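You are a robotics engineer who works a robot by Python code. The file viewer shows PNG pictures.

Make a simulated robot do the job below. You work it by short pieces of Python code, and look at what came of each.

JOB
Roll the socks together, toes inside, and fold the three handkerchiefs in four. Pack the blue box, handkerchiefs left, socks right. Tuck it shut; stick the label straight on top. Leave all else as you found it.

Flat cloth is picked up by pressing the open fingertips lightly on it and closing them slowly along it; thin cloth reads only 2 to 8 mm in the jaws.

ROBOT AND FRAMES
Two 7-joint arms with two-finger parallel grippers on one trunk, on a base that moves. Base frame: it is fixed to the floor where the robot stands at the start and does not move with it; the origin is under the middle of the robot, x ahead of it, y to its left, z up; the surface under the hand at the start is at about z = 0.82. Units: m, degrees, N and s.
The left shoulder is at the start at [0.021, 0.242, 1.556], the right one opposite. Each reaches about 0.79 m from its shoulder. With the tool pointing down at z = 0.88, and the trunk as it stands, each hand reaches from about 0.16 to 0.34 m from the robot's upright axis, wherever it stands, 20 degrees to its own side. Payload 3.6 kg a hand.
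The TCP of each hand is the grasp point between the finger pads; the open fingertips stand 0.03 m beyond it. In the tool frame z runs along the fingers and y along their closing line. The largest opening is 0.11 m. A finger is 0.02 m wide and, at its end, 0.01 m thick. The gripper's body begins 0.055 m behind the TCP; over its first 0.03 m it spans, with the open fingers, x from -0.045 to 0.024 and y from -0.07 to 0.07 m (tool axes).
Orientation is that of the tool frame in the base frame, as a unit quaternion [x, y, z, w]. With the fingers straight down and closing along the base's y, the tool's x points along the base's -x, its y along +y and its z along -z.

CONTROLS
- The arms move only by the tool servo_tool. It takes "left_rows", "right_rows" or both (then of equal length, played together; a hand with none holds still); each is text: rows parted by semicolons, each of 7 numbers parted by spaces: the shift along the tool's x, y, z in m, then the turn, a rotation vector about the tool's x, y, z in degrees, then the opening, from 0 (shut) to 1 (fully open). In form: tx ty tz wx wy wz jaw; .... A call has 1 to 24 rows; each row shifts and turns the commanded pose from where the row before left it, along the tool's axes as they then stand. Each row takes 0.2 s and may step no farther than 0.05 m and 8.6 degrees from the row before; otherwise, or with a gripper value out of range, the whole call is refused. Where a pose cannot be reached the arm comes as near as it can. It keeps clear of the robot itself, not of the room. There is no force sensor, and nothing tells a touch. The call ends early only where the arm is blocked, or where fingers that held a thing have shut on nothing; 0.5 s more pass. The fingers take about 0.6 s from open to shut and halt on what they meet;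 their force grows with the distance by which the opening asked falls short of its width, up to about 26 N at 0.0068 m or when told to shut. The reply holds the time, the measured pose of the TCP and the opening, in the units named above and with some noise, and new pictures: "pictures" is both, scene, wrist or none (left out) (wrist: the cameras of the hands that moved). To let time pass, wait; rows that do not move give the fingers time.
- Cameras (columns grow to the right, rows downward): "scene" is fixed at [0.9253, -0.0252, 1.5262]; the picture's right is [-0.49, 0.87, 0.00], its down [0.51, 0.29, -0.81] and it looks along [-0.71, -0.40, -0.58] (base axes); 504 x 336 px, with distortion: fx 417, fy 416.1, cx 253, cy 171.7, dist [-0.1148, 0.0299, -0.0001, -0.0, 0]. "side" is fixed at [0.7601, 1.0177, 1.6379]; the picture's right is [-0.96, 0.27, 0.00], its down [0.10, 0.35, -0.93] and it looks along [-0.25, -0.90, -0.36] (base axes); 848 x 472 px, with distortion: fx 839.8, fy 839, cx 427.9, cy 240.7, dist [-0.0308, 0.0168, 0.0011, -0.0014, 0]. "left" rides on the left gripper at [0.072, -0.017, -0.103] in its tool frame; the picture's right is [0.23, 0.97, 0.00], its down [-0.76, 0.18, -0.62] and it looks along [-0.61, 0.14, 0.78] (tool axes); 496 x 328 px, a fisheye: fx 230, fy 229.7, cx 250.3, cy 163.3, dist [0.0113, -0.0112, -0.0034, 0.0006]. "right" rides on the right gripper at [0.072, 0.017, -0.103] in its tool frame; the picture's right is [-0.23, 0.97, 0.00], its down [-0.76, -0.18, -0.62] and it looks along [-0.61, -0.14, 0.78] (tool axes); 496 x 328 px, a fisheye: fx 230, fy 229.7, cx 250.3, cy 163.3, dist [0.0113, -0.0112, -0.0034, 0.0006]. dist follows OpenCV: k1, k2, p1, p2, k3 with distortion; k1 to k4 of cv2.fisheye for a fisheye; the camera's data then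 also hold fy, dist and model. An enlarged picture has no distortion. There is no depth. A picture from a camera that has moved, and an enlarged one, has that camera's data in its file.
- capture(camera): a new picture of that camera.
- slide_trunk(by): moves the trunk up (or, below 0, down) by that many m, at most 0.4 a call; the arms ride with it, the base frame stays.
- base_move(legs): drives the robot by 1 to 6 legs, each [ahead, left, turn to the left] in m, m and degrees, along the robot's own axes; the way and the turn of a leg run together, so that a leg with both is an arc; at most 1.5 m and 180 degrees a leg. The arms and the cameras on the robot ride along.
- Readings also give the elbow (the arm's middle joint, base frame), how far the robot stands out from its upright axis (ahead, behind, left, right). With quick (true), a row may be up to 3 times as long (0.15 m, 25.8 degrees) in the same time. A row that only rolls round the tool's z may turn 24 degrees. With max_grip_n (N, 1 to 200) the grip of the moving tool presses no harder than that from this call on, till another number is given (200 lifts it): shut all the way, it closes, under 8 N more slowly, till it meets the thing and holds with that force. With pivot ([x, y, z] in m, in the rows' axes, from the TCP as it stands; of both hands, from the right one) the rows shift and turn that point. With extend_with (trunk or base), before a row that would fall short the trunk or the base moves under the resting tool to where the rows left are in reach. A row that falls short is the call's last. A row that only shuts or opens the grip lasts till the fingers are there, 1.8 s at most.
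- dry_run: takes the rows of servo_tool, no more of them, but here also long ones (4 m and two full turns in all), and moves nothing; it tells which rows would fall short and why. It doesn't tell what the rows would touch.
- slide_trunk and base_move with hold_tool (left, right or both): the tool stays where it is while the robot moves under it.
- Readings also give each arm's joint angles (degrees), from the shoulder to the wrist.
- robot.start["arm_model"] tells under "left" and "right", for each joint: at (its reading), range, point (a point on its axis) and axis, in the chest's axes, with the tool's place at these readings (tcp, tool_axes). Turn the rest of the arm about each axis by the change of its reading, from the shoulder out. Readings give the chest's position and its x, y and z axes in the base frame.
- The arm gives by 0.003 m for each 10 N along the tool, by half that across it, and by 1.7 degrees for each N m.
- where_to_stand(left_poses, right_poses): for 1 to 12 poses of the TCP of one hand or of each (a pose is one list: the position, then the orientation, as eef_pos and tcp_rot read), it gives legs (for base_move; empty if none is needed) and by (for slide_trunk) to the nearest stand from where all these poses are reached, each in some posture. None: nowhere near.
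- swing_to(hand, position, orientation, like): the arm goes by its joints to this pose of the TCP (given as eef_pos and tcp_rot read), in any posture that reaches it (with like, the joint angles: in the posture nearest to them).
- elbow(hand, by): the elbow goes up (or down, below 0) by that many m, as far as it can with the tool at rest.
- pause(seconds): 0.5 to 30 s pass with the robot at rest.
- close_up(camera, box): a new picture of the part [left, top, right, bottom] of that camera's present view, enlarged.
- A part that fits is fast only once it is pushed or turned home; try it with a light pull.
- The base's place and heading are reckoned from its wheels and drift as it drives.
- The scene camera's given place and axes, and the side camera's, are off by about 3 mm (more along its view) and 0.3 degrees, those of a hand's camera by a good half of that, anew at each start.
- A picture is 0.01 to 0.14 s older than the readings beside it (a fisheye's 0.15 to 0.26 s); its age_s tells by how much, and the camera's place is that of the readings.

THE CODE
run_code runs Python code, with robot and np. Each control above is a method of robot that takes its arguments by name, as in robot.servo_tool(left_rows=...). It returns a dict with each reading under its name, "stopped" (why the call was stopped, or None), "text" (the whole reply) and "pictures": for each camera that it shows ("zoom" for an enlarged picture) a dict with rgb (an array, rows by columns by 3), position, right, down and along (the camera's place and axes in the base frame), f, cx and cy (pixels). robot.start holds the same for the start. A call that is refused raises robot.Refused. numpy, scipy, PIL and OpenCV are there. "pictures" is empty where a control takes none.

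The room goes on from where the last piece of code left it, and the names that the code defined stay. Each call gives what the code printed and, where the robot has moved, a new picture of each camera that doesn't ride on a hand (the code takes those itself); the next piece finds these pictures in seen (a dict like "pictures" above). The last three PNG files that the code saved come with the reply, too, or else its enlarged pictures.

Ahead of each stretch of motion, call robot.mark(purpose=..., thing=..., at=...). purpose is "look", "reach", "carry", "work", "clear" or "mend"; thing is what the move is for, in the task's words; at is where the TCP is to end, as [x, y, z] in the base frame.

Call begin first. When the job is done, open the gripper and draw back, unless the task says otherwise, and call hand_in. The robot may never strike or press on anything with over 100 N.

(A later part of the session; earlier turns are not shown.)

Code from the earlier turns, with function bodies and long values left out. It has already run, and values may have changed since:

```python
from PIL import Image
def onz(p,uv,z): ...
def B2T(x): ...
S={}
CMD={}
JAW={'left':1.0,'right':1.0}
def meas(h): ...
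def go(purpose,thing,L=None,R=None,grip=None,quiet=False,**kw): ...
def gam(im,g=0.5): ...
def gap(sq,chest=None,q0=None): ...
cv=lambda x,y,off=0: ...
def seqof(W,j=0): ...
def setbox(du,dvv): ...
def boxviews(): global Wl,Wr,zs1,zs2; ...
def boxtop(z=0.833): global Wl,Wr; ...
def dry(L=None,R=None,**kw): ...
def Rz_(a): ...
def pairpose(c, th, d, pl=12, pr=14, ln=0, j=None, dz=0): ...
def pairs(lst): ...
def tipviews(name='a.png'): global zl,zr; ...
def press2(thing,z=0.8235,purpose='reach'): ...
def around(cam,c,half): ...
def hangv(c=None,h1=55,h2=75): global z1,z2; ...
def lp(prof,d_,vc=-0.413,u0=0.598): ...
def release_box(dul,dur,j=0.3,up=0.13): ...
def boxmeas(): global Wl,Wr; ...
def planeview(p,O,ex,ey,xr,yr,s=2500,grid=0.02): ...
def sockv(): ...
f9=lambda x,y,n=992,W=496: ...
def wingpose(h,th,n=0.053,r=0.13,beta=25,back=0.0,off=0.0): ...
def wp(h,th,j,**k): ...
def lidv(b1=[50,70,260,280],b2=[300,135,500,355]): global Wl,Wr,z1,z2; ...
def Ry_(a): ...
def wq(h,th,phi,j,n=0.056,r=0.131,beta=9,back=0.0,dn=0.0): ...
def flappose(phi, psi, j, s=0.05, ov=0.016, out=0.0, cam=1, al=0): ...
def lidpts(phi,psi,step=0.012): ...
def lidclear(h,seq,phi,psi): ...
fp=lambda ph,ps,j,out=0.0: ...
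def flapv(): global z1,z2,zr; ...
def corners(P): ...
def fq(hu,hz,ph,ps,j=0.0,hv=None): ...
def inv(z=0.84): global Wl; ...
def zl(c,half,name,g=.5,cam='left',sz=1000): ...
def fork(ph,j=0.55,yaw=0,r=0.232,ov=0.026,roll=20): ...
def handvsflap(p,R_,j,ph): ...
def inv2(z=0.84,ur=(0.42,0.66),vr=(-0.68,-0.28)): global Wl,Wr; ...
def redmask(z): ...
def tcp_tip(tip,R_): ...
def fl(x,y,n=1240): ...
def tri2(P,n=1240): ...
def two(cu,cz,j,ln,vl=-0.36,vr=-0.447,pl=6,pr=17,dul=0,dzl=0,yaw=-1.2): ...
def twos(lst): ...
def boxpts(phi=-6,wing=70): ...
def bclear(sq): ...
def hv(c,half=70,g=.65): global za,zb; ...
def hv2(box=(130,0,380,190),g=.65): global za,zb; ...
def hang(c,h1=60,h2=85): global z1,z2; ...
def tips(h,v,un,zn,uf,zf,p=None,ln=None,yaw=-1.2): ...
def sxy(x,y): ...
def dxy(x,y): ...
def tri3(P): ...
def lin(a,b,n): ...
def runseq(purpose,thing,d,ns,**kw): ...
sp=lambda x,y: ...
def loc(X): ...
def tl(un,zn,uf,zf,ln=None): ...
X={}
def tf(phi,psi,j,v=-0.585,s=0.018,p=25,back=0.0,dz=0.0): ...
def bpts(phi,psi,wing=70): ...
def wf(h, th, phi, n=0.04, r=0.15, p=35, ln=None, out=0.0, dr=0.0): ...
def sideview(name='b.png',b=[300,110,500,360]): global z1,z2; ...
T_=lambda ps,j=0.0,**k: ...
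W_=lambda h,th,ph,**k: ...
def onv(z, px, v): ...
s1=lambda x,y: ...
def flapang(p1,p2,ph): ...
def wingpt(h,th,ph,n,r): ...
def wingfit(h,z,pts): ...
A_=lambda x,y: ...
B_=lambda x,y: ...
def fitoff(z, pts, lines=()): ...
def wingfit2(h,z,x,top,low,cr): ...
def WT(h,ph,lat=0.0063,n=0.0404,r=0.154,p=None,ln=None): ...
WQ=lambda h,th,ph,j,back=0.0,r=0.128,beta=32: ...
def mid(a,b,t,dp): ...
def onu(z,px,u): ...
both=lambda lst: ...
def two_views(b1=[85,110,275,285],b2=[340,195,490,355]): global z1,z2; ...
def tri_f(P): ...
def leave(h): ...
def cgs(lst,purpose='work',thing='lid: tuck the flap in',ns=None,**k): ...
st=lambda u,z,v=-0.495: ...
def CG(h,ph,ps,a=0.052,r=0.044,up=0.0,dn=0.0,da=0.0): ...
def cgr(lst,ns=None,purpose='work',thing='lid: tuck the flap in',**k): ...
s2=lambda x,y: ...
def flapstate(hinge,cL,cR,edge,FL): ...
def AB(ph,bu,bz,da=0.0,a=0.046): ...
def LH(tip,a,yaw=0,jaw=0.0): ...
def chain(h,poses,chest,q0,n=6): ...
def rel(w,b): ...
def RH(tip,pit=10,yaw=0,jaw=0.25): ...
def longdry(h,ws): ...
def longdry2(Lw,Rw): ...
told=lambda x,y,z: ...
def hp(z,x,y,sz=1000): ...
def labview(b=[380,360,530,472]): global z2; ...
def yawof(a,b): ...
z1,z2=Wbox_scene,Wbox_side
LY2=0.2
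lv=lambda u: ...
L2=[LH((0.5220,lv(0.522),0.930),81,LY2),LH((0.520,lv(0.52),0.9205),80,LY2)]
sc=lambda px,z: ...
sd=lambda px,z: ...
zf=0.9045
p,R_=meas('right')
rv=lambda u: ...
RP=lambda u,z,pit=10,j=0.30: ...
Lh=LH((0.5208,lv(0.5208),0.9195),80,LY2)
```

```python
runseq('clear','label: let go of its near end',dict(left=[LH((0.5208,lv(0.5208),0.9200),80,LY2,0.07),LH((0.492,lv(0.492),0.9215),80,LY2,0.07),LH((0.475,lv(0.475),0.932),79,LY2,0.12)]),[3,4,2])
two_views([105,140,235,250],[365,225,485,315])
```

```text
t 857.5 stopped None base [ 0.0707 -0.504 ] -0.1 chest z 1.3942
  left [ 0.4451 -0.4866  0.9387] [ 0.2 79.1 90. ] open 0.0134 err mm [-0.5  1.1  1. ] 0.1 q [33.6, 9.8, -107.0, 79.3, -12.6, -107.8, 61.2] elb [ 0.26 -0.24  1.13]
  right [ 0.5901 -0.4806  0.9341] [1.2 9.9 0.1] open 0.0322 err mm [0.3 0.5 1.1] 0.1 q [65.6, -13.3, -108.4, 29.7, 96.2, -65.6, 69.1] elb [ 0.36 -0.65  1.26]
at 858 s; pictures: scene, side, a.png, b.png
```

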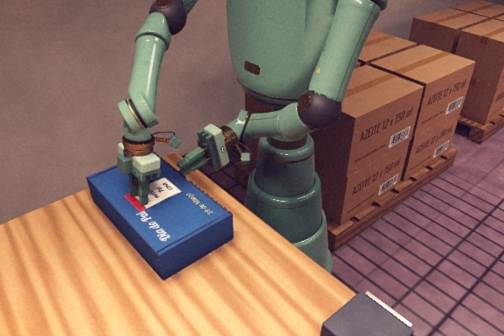

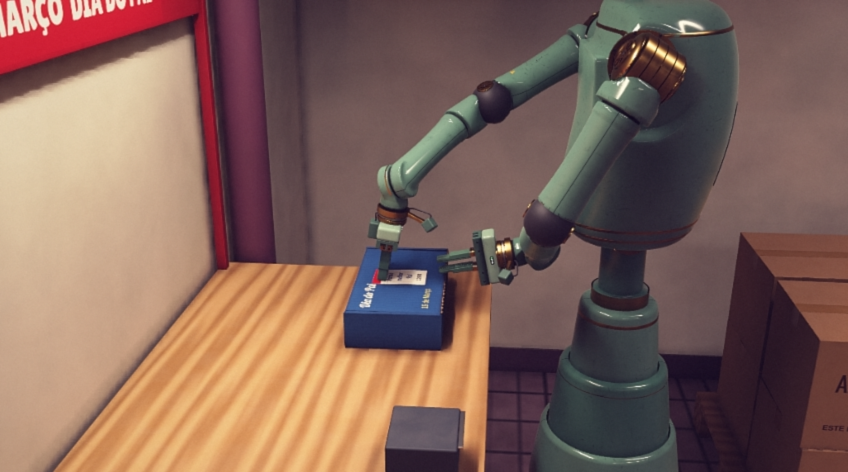

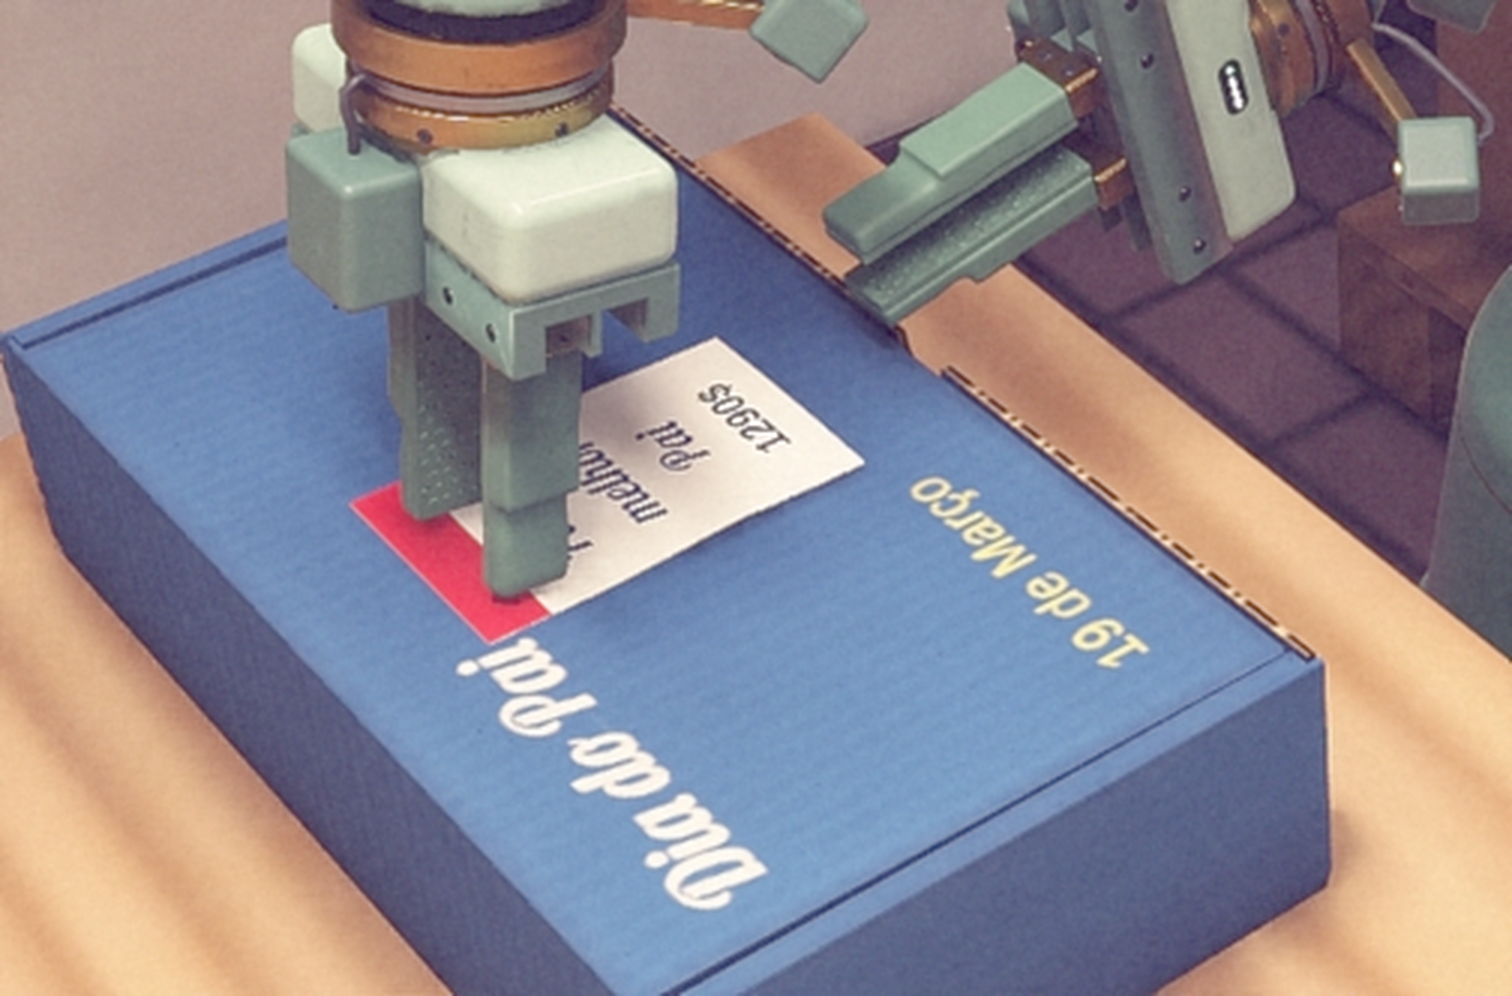

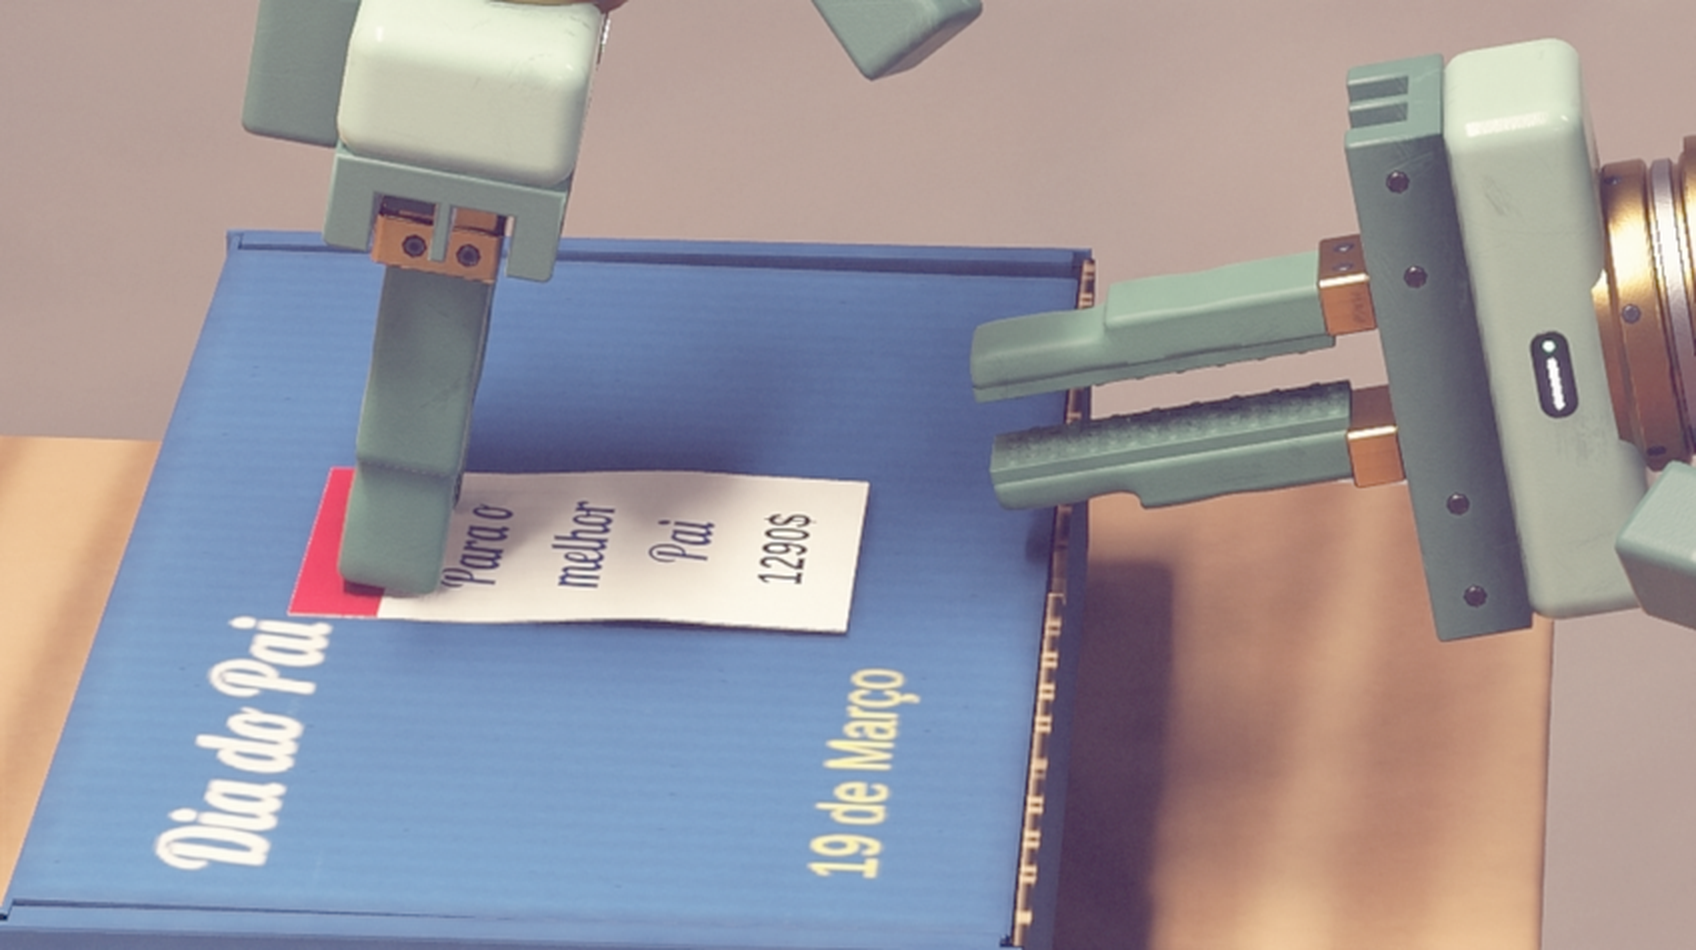

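```python
Lout=[LH((0.455,-0.46,0.95),78,0,0.3),LH((0.43,-0.36,0.985),74,0,0.65),LH((0.41,-0.26,1.0),70,0,0.95),LH((0.405,-0.24,1.002),70,0,1.0)]
Rw=[RP(0.592,0.914,9),RP(0.560,0.914,5),RP(0.556,0.906,4),RP(0.5555,0.9010,4)]
ns=[2,3,3,3]
sq={}
for h,w in dict(right=Rw,left=Lout).items():
    s=[(CMD[h][0],CMD[h][1],JAW[h])]
    for x,n in zip(w,ns): s+=lin(s[-1],x,n)
    sq[h]=s
gap(sq)
runseq('work','label: press its middle flat',dict(right=Rw,left=Lout),ns)
two_views([105,140,235,250],[365,225,485,315])
```

```text
gaps arm-arm, arm-hand, hand-hand [0.168 0.089 0.031] [0 3 3]
t 860.1 stopped None base [ 0.0707 -0.504 ] -0.2 chest z 1.3948
  left [ 0.3769 -0.2387  1.0134] [ 0.1 70.  90.1] open 0.1085 err mm [0.1 1.3 1.1] 0.2 q [44.1, 59.8, -120.4, 124.6, -20.4, -101.8, 63.2] elb [ 0.21 -0.01  1.25]
  right [ 0.5542 -0.4817  0.9319] [-1.4  3.9 -2.5] open 0.0321 err mm [0.8 0.1 1. ] 0.2 q [67.8, -9.1, -111.9, 41.2, 102.0, -69.1, 75.5] elb [ 0.37 -0.67  1.26]
at 860 s; pictures: scene, side, a.png, b.png
```

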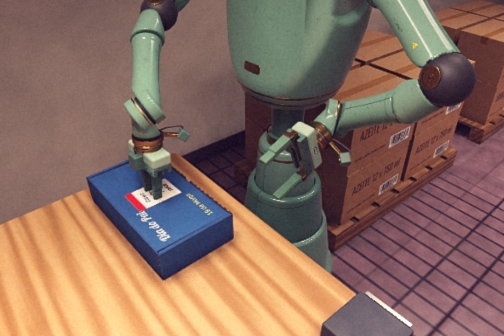

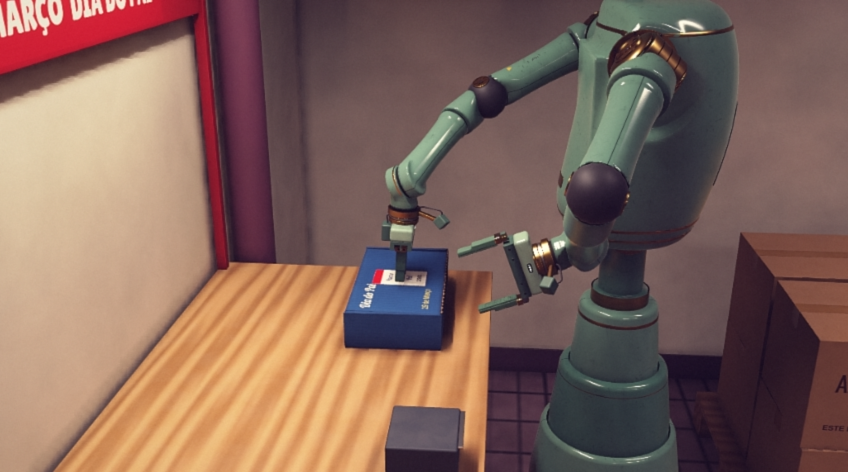

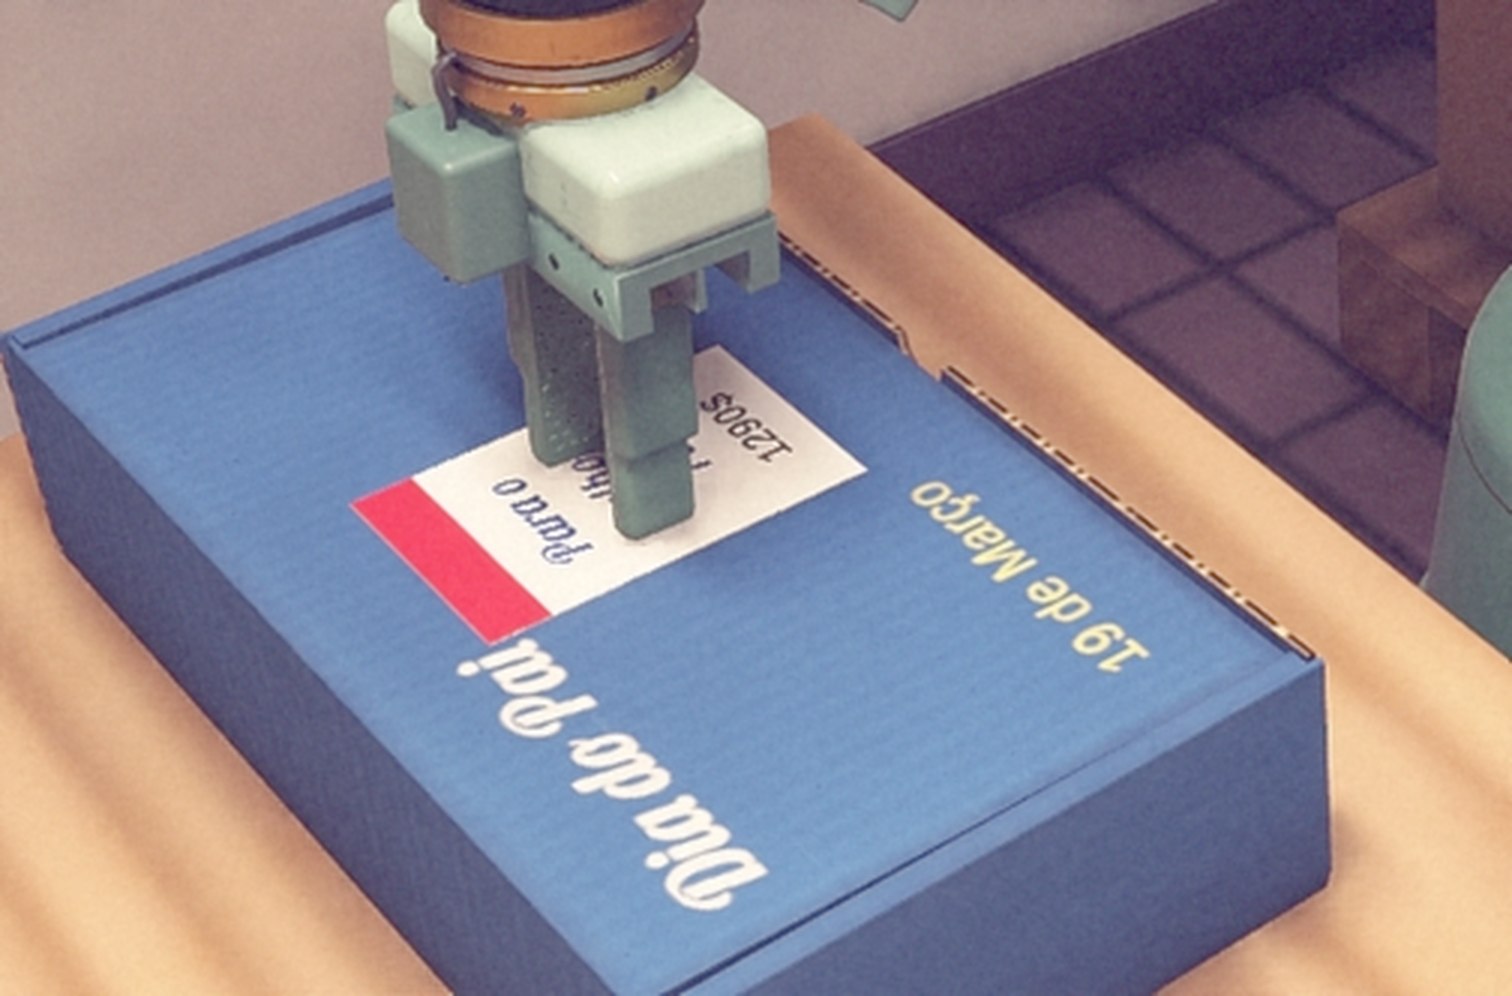

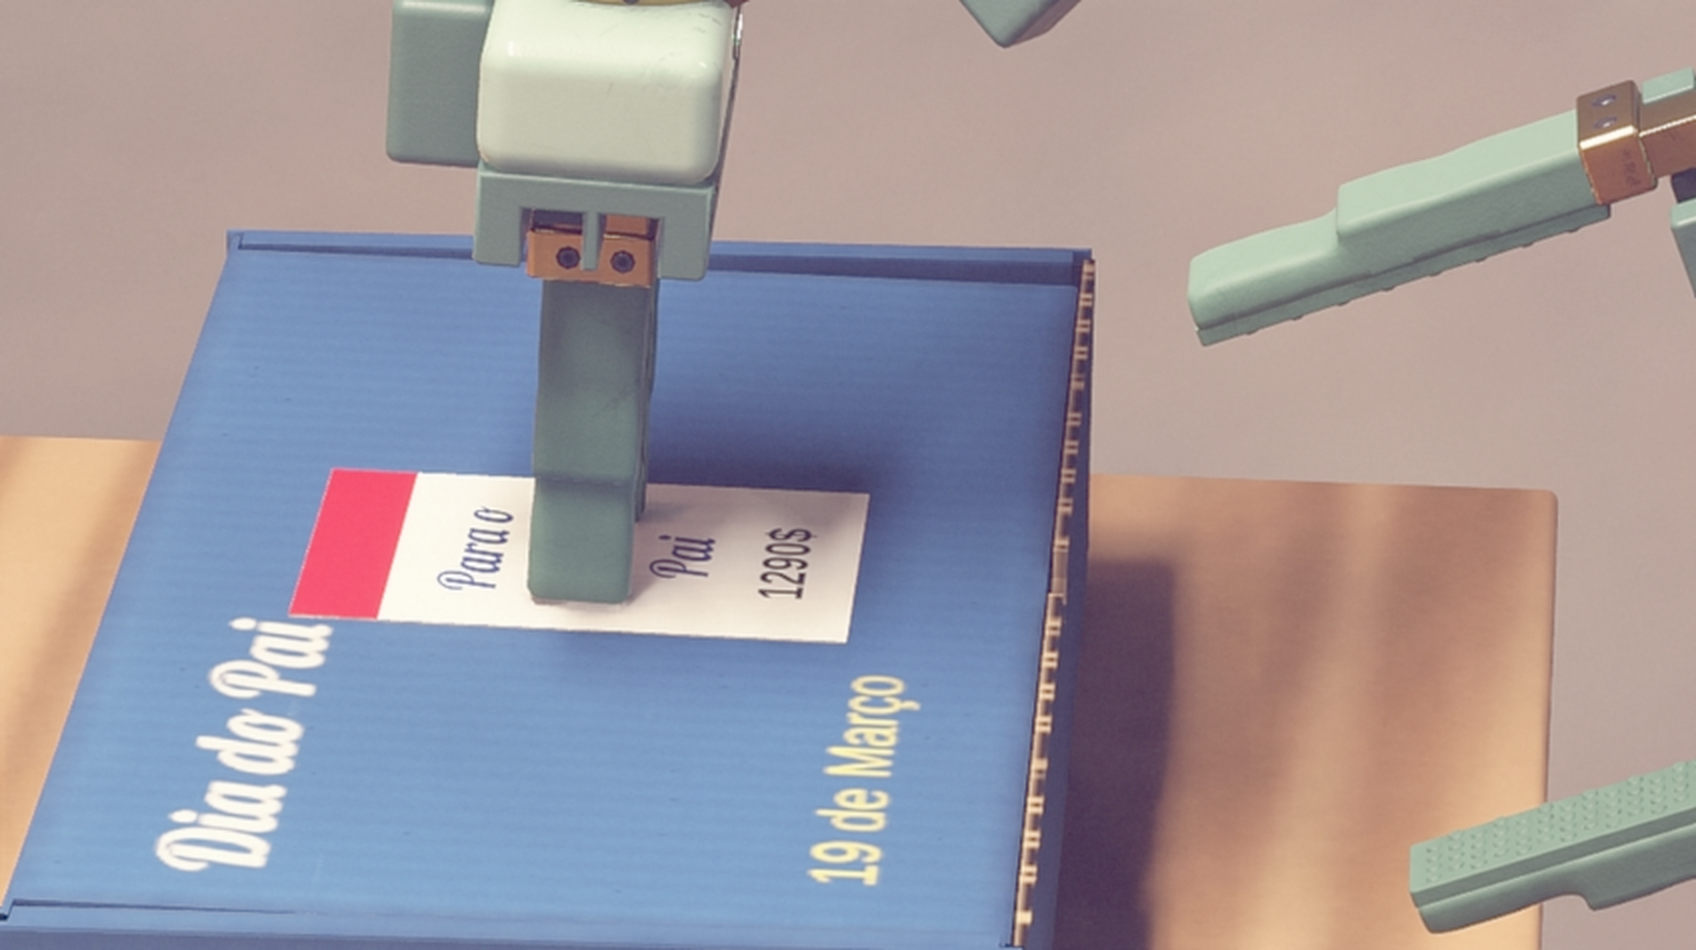

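```python
runseq('work','label: press its near end flat',dict(right=[RP(0.552,0.911,4),RP(0.520,0.911,3),RP(0.516,0.904,2),RP(0.5155,0.8995,2)]),[2,2,2,3])
two_views([105,140,235,250],[365,225,485,315])
```

```text
t 862.2 stopped None base [ 0.0707 -0.504 ] -0.1 chest z 1.3948
  left [ 0.3766 -0.2391  1.013 ] [ 0.1 70.  90.1] open 0.1085 err mm [-0.2  0.9  0.7] 0.2 q [44.0, 59.6, -120.3, 124.5, -20.3, -102.0, 63.2] elb [ 0.21 -0.01  1.25]
  right [ 0.5148 -0.4817  0.9307] [-2.   2.1 -3. ] open 0.0324 err mm [0.3 0.9 1.2] 0.2 q [69.4, -4.5, -113.8, 55.6, 99.5, -69.7, 86.0] elb [ 0.38 -0.7   1.27]
at 862 s; pictures: scene, side, a.png, b.png
```

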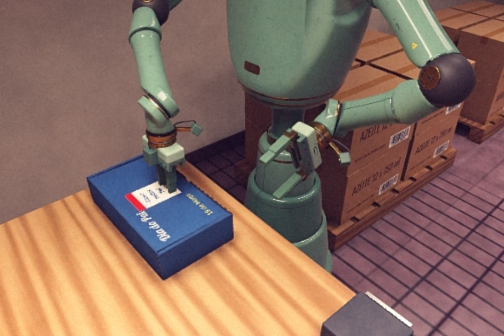

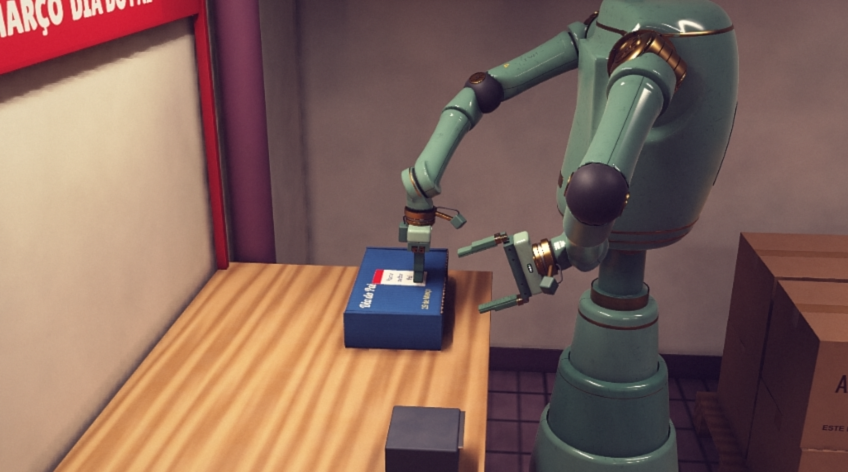

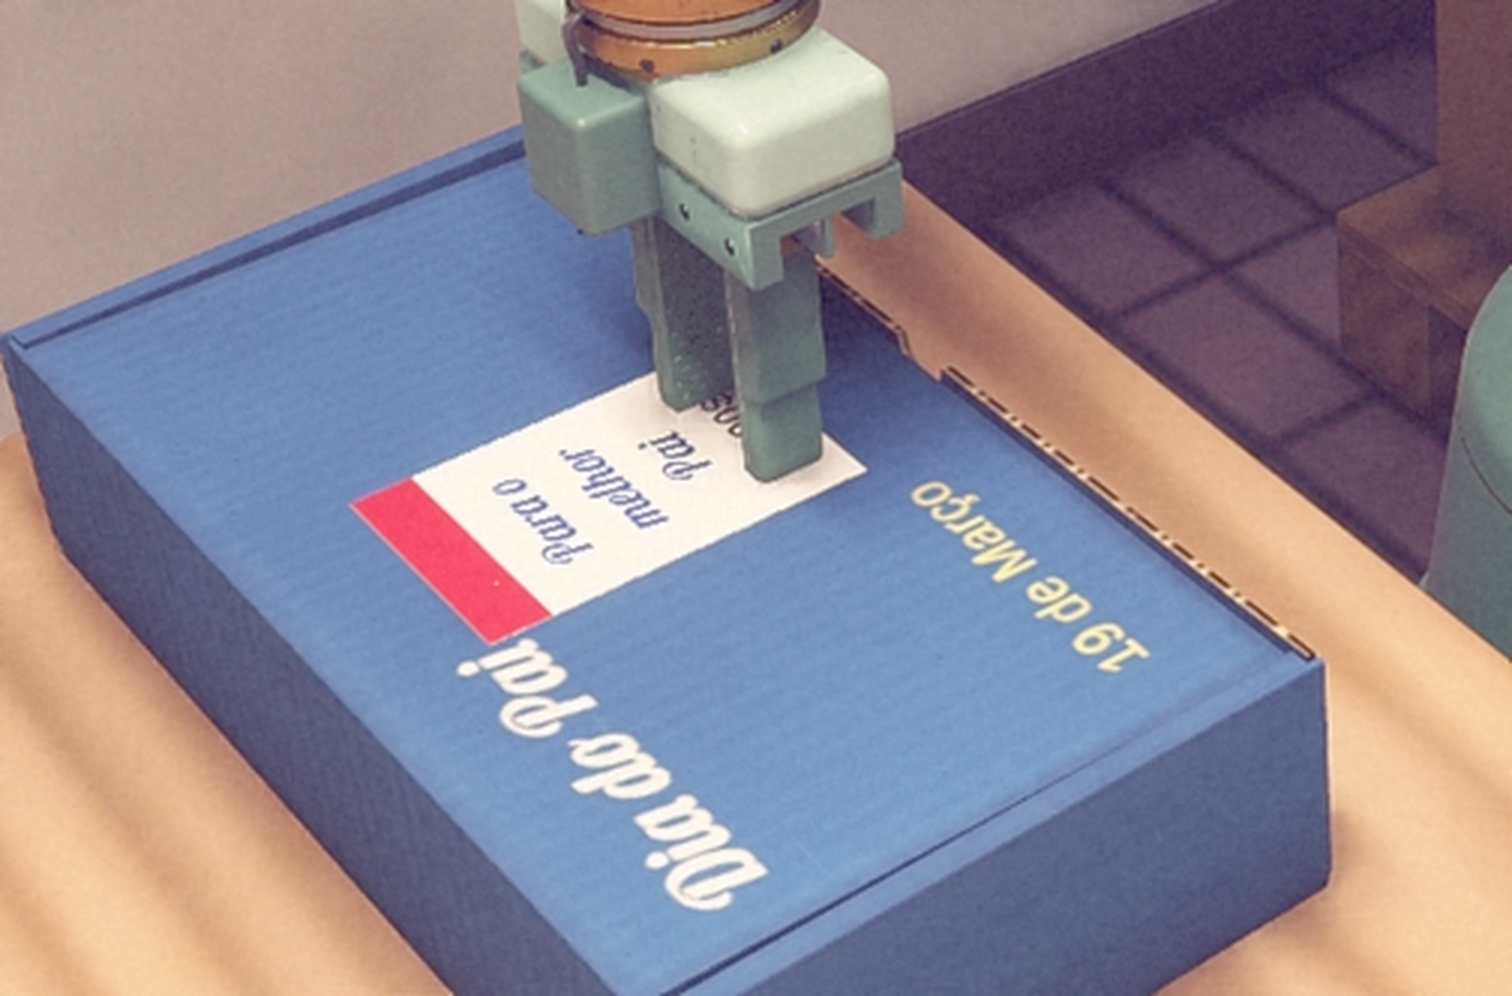

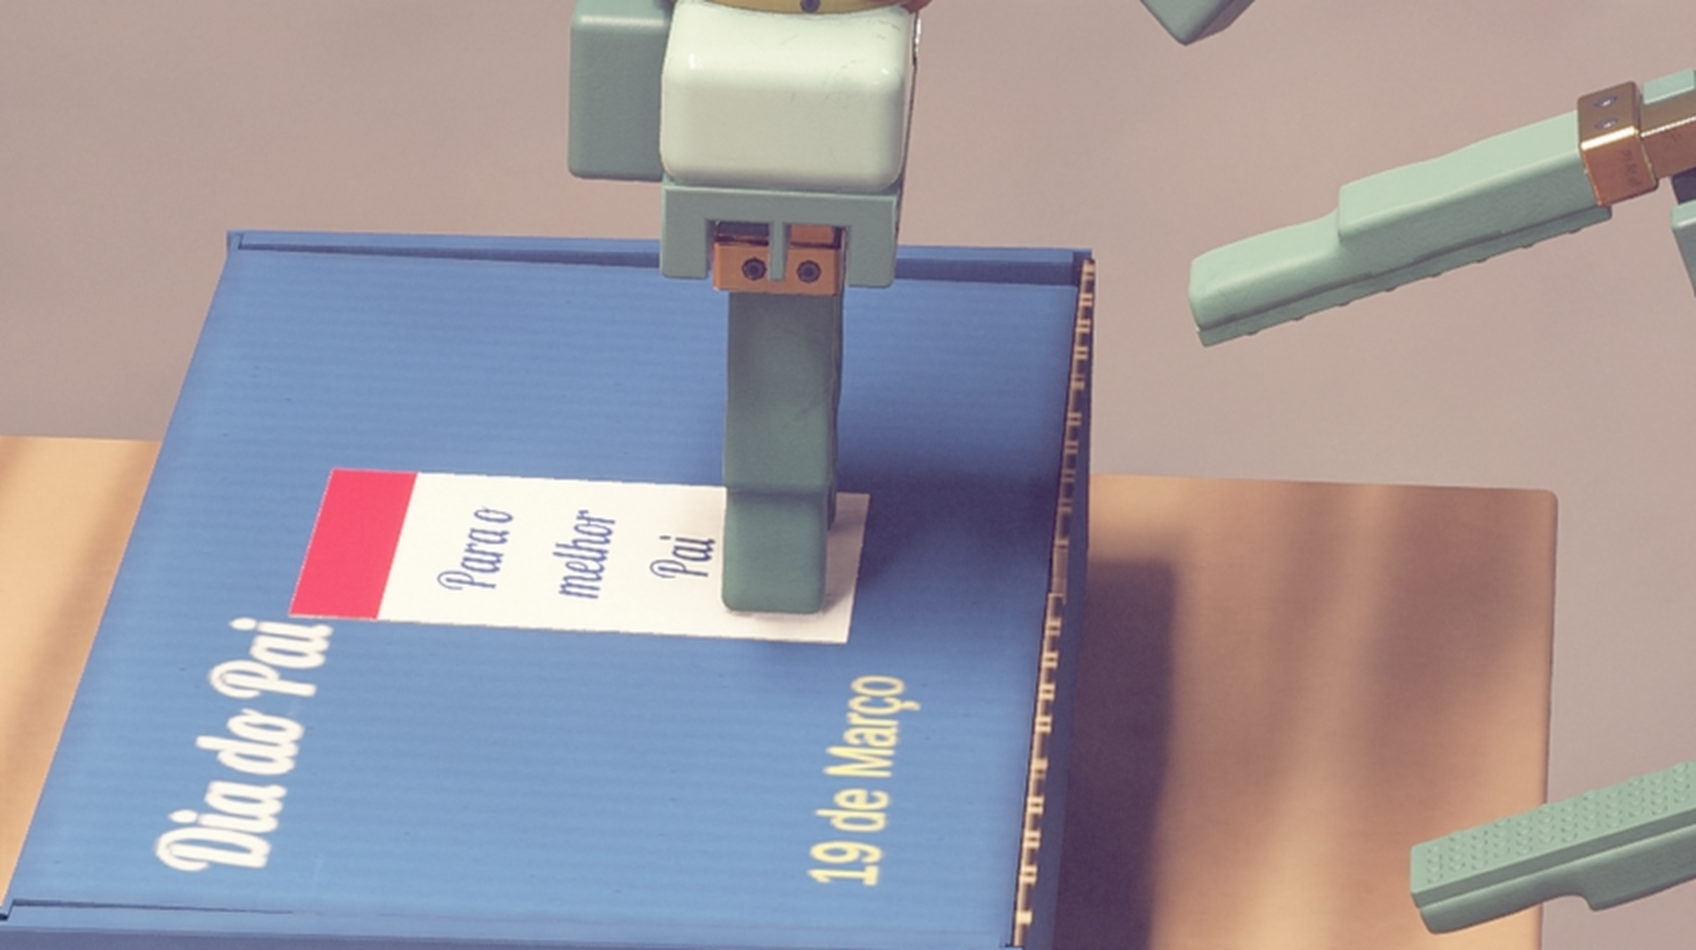

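```python
zr=zl((0.53,-0.483,0.903),75,'a.png',g=.8,cam='right',sz=1200)
zh=zl((0.555,-0.47,0.903),42,'b.png',g=.8,cam='left',sz=1200)
z=robot.close_up(camera='side',box=[368,262,432,294])['pictures']['zoom']
Image.fromarray(gam(z['rgb'],.7)).resize((z['rgb'].shape[1]*2,z['rgb'].shape[0]*2),Image.LANCZOS).save('c.png')
```

```text
at 862 s; pictures: a.png, b.png, c.png
```

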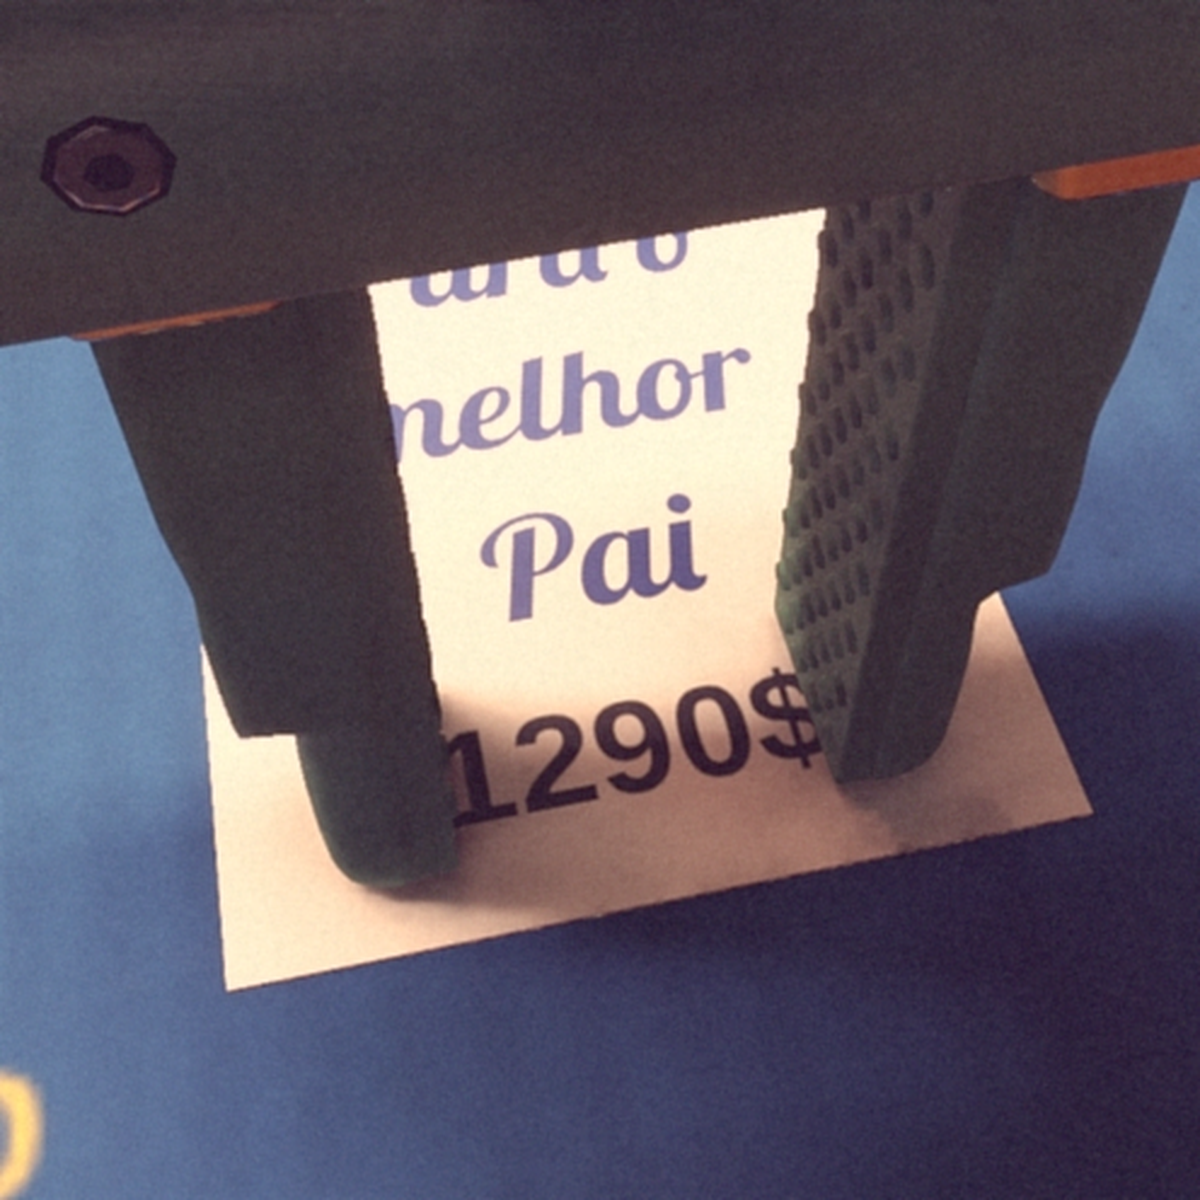

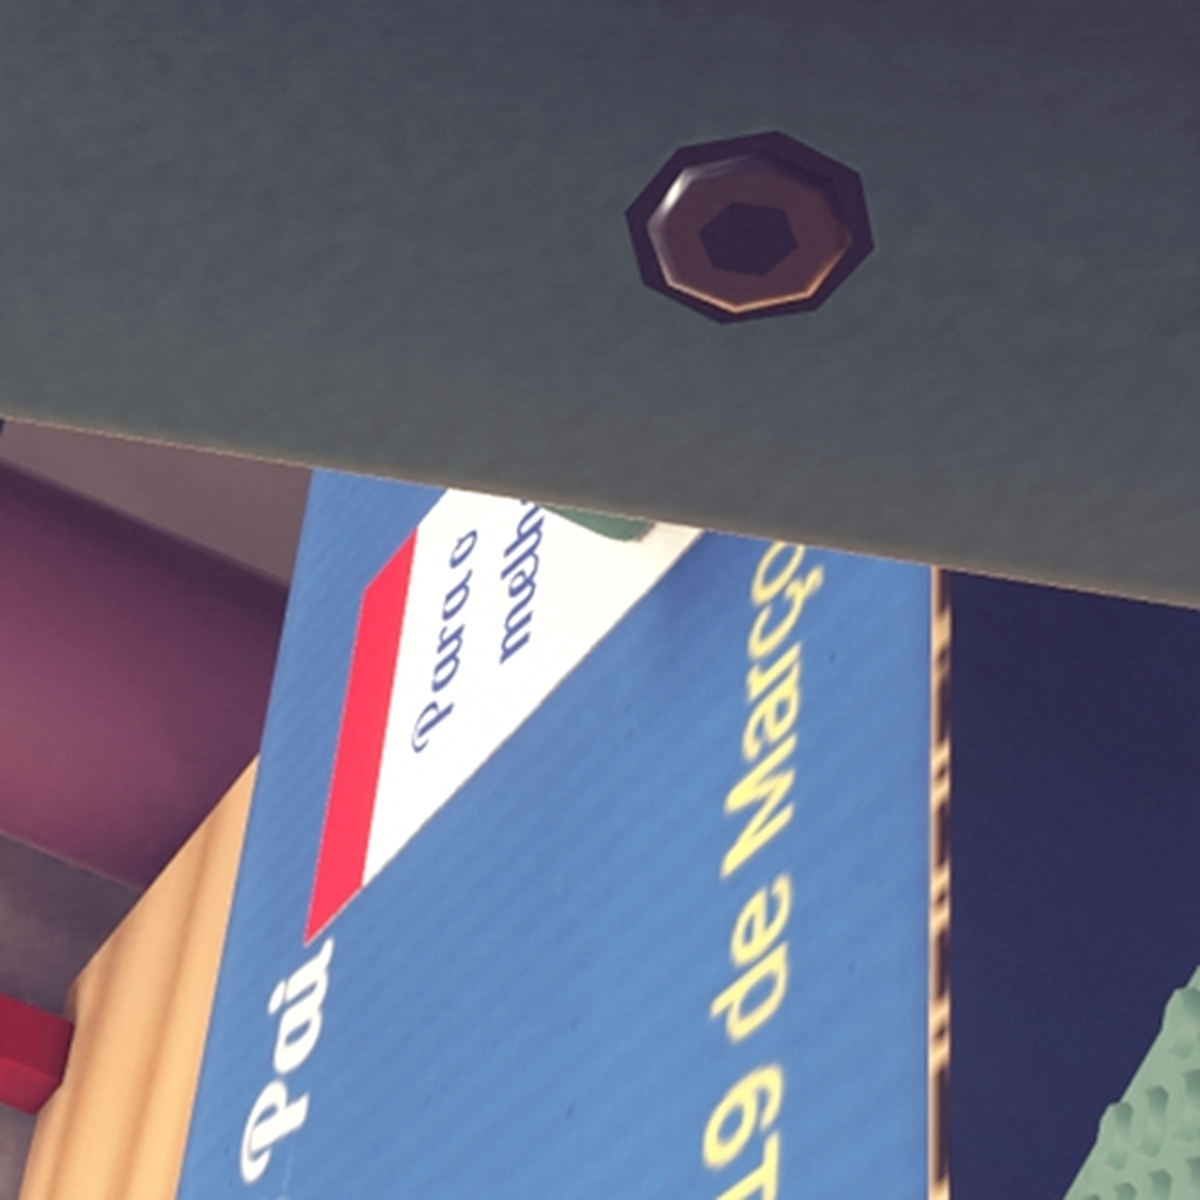

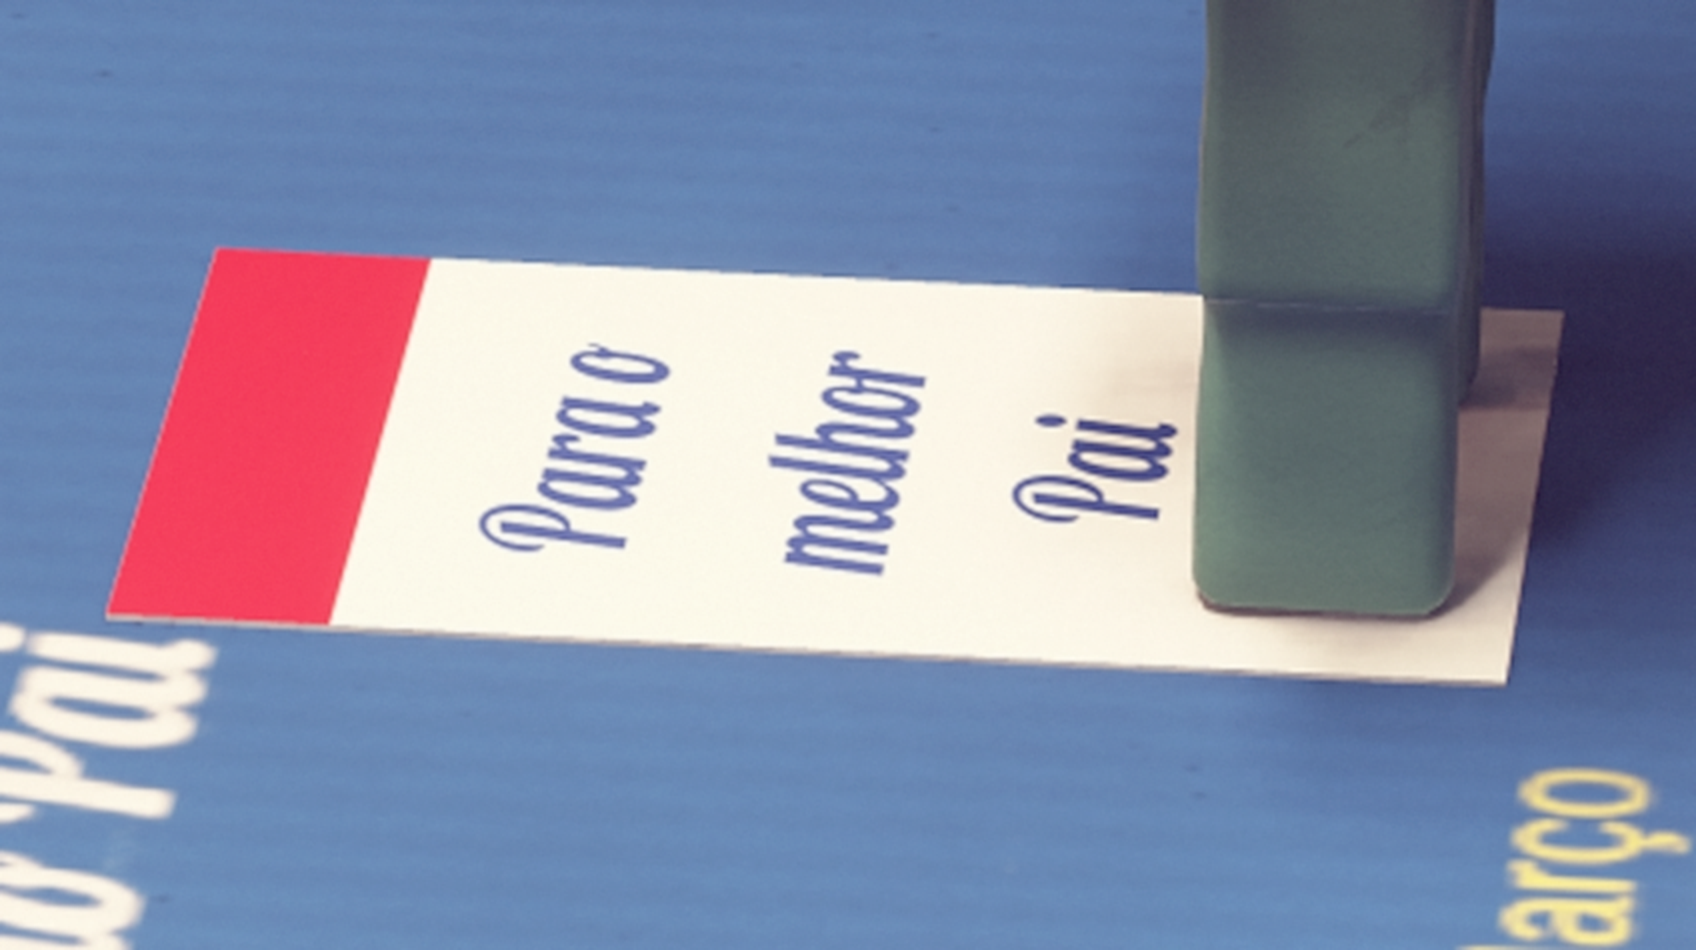

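```python
J=0.47
w=[RP(0.515,0.907,2,0.38),RP(0.512,0.906,2,J),RP(0.511,0.8978,2,J),RP(0.511,0.8978,2,J),
   RP(0.516,0.909,2,J),RP(0.552,0.910,4,J),RP(0.555,0.8990,4,J),RP(0.555,0.8990,4,J)]
runseq('work','label: press its edges down firmly',dict(right=w),[1,2,2,2,1,2,3,2])
w=[RP(0.559,0.911,5,J),RP(0.593,0.913,10,J),RP(0.597,0.9012,10,J),RP(0.597,0.9012,10,J)]
runseq('work','label: press its edges down firmly',dict(right=w),[1,2,3,2])
two_views([105,140,235,250],[365,225,485,315])
```

```text
t 865.3 stopped None base [ 0.0706 -0.5041] -0.2 chest z 1.3948
  left [ 0.3761 -0.2392  1.0129] [ 0.1 70.1 90. ] open 0.1085 err mm [-0.7  0.8  0.6] 0.2 q [43.9, 59.6, -120.3, 124.5, -20.3, -102.0, 63.2] elb [ 0.21 -0.01  1.25]
  right [ 0.5535 -0.4815  0.9317] [2.2 3.9 1.1] open 0.0512 err mm [0.6 0.3 2.8] 0.2 q [67.1, -8.8, -110.0, 41.3, 100.5, -69.9, 75.6] elb [ 0.37 -0.67  1.26]
t 867.0 stopped None base [ 0.0706 -0.5041] -0.2 chest z 1.3948
  left [ 0.3759 -0.2394  1.013 ] [ 0.1 70.1 90. ] open 0.1085 err mm [-0.9  0.6  0.7] 0.2 q [43.9, 59.6, -120.3, 124.5, -20.3, -102.0, 63.2] elb [ 0.21 -0.01  1.25]
  right [ 0.5923 -0.4811  0.9333] [1.8 9.8 0.6] open 0.0512 err mm [ 0.5 -0.1  2.6] 0.3 q [64.9, -14.7, -107.9, 26.0, 97.1, -65.4, 66.2] elb [ 0.36 -0.64  1.25]
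at 867 s; pictures: scene, side, a.png, b.png
```

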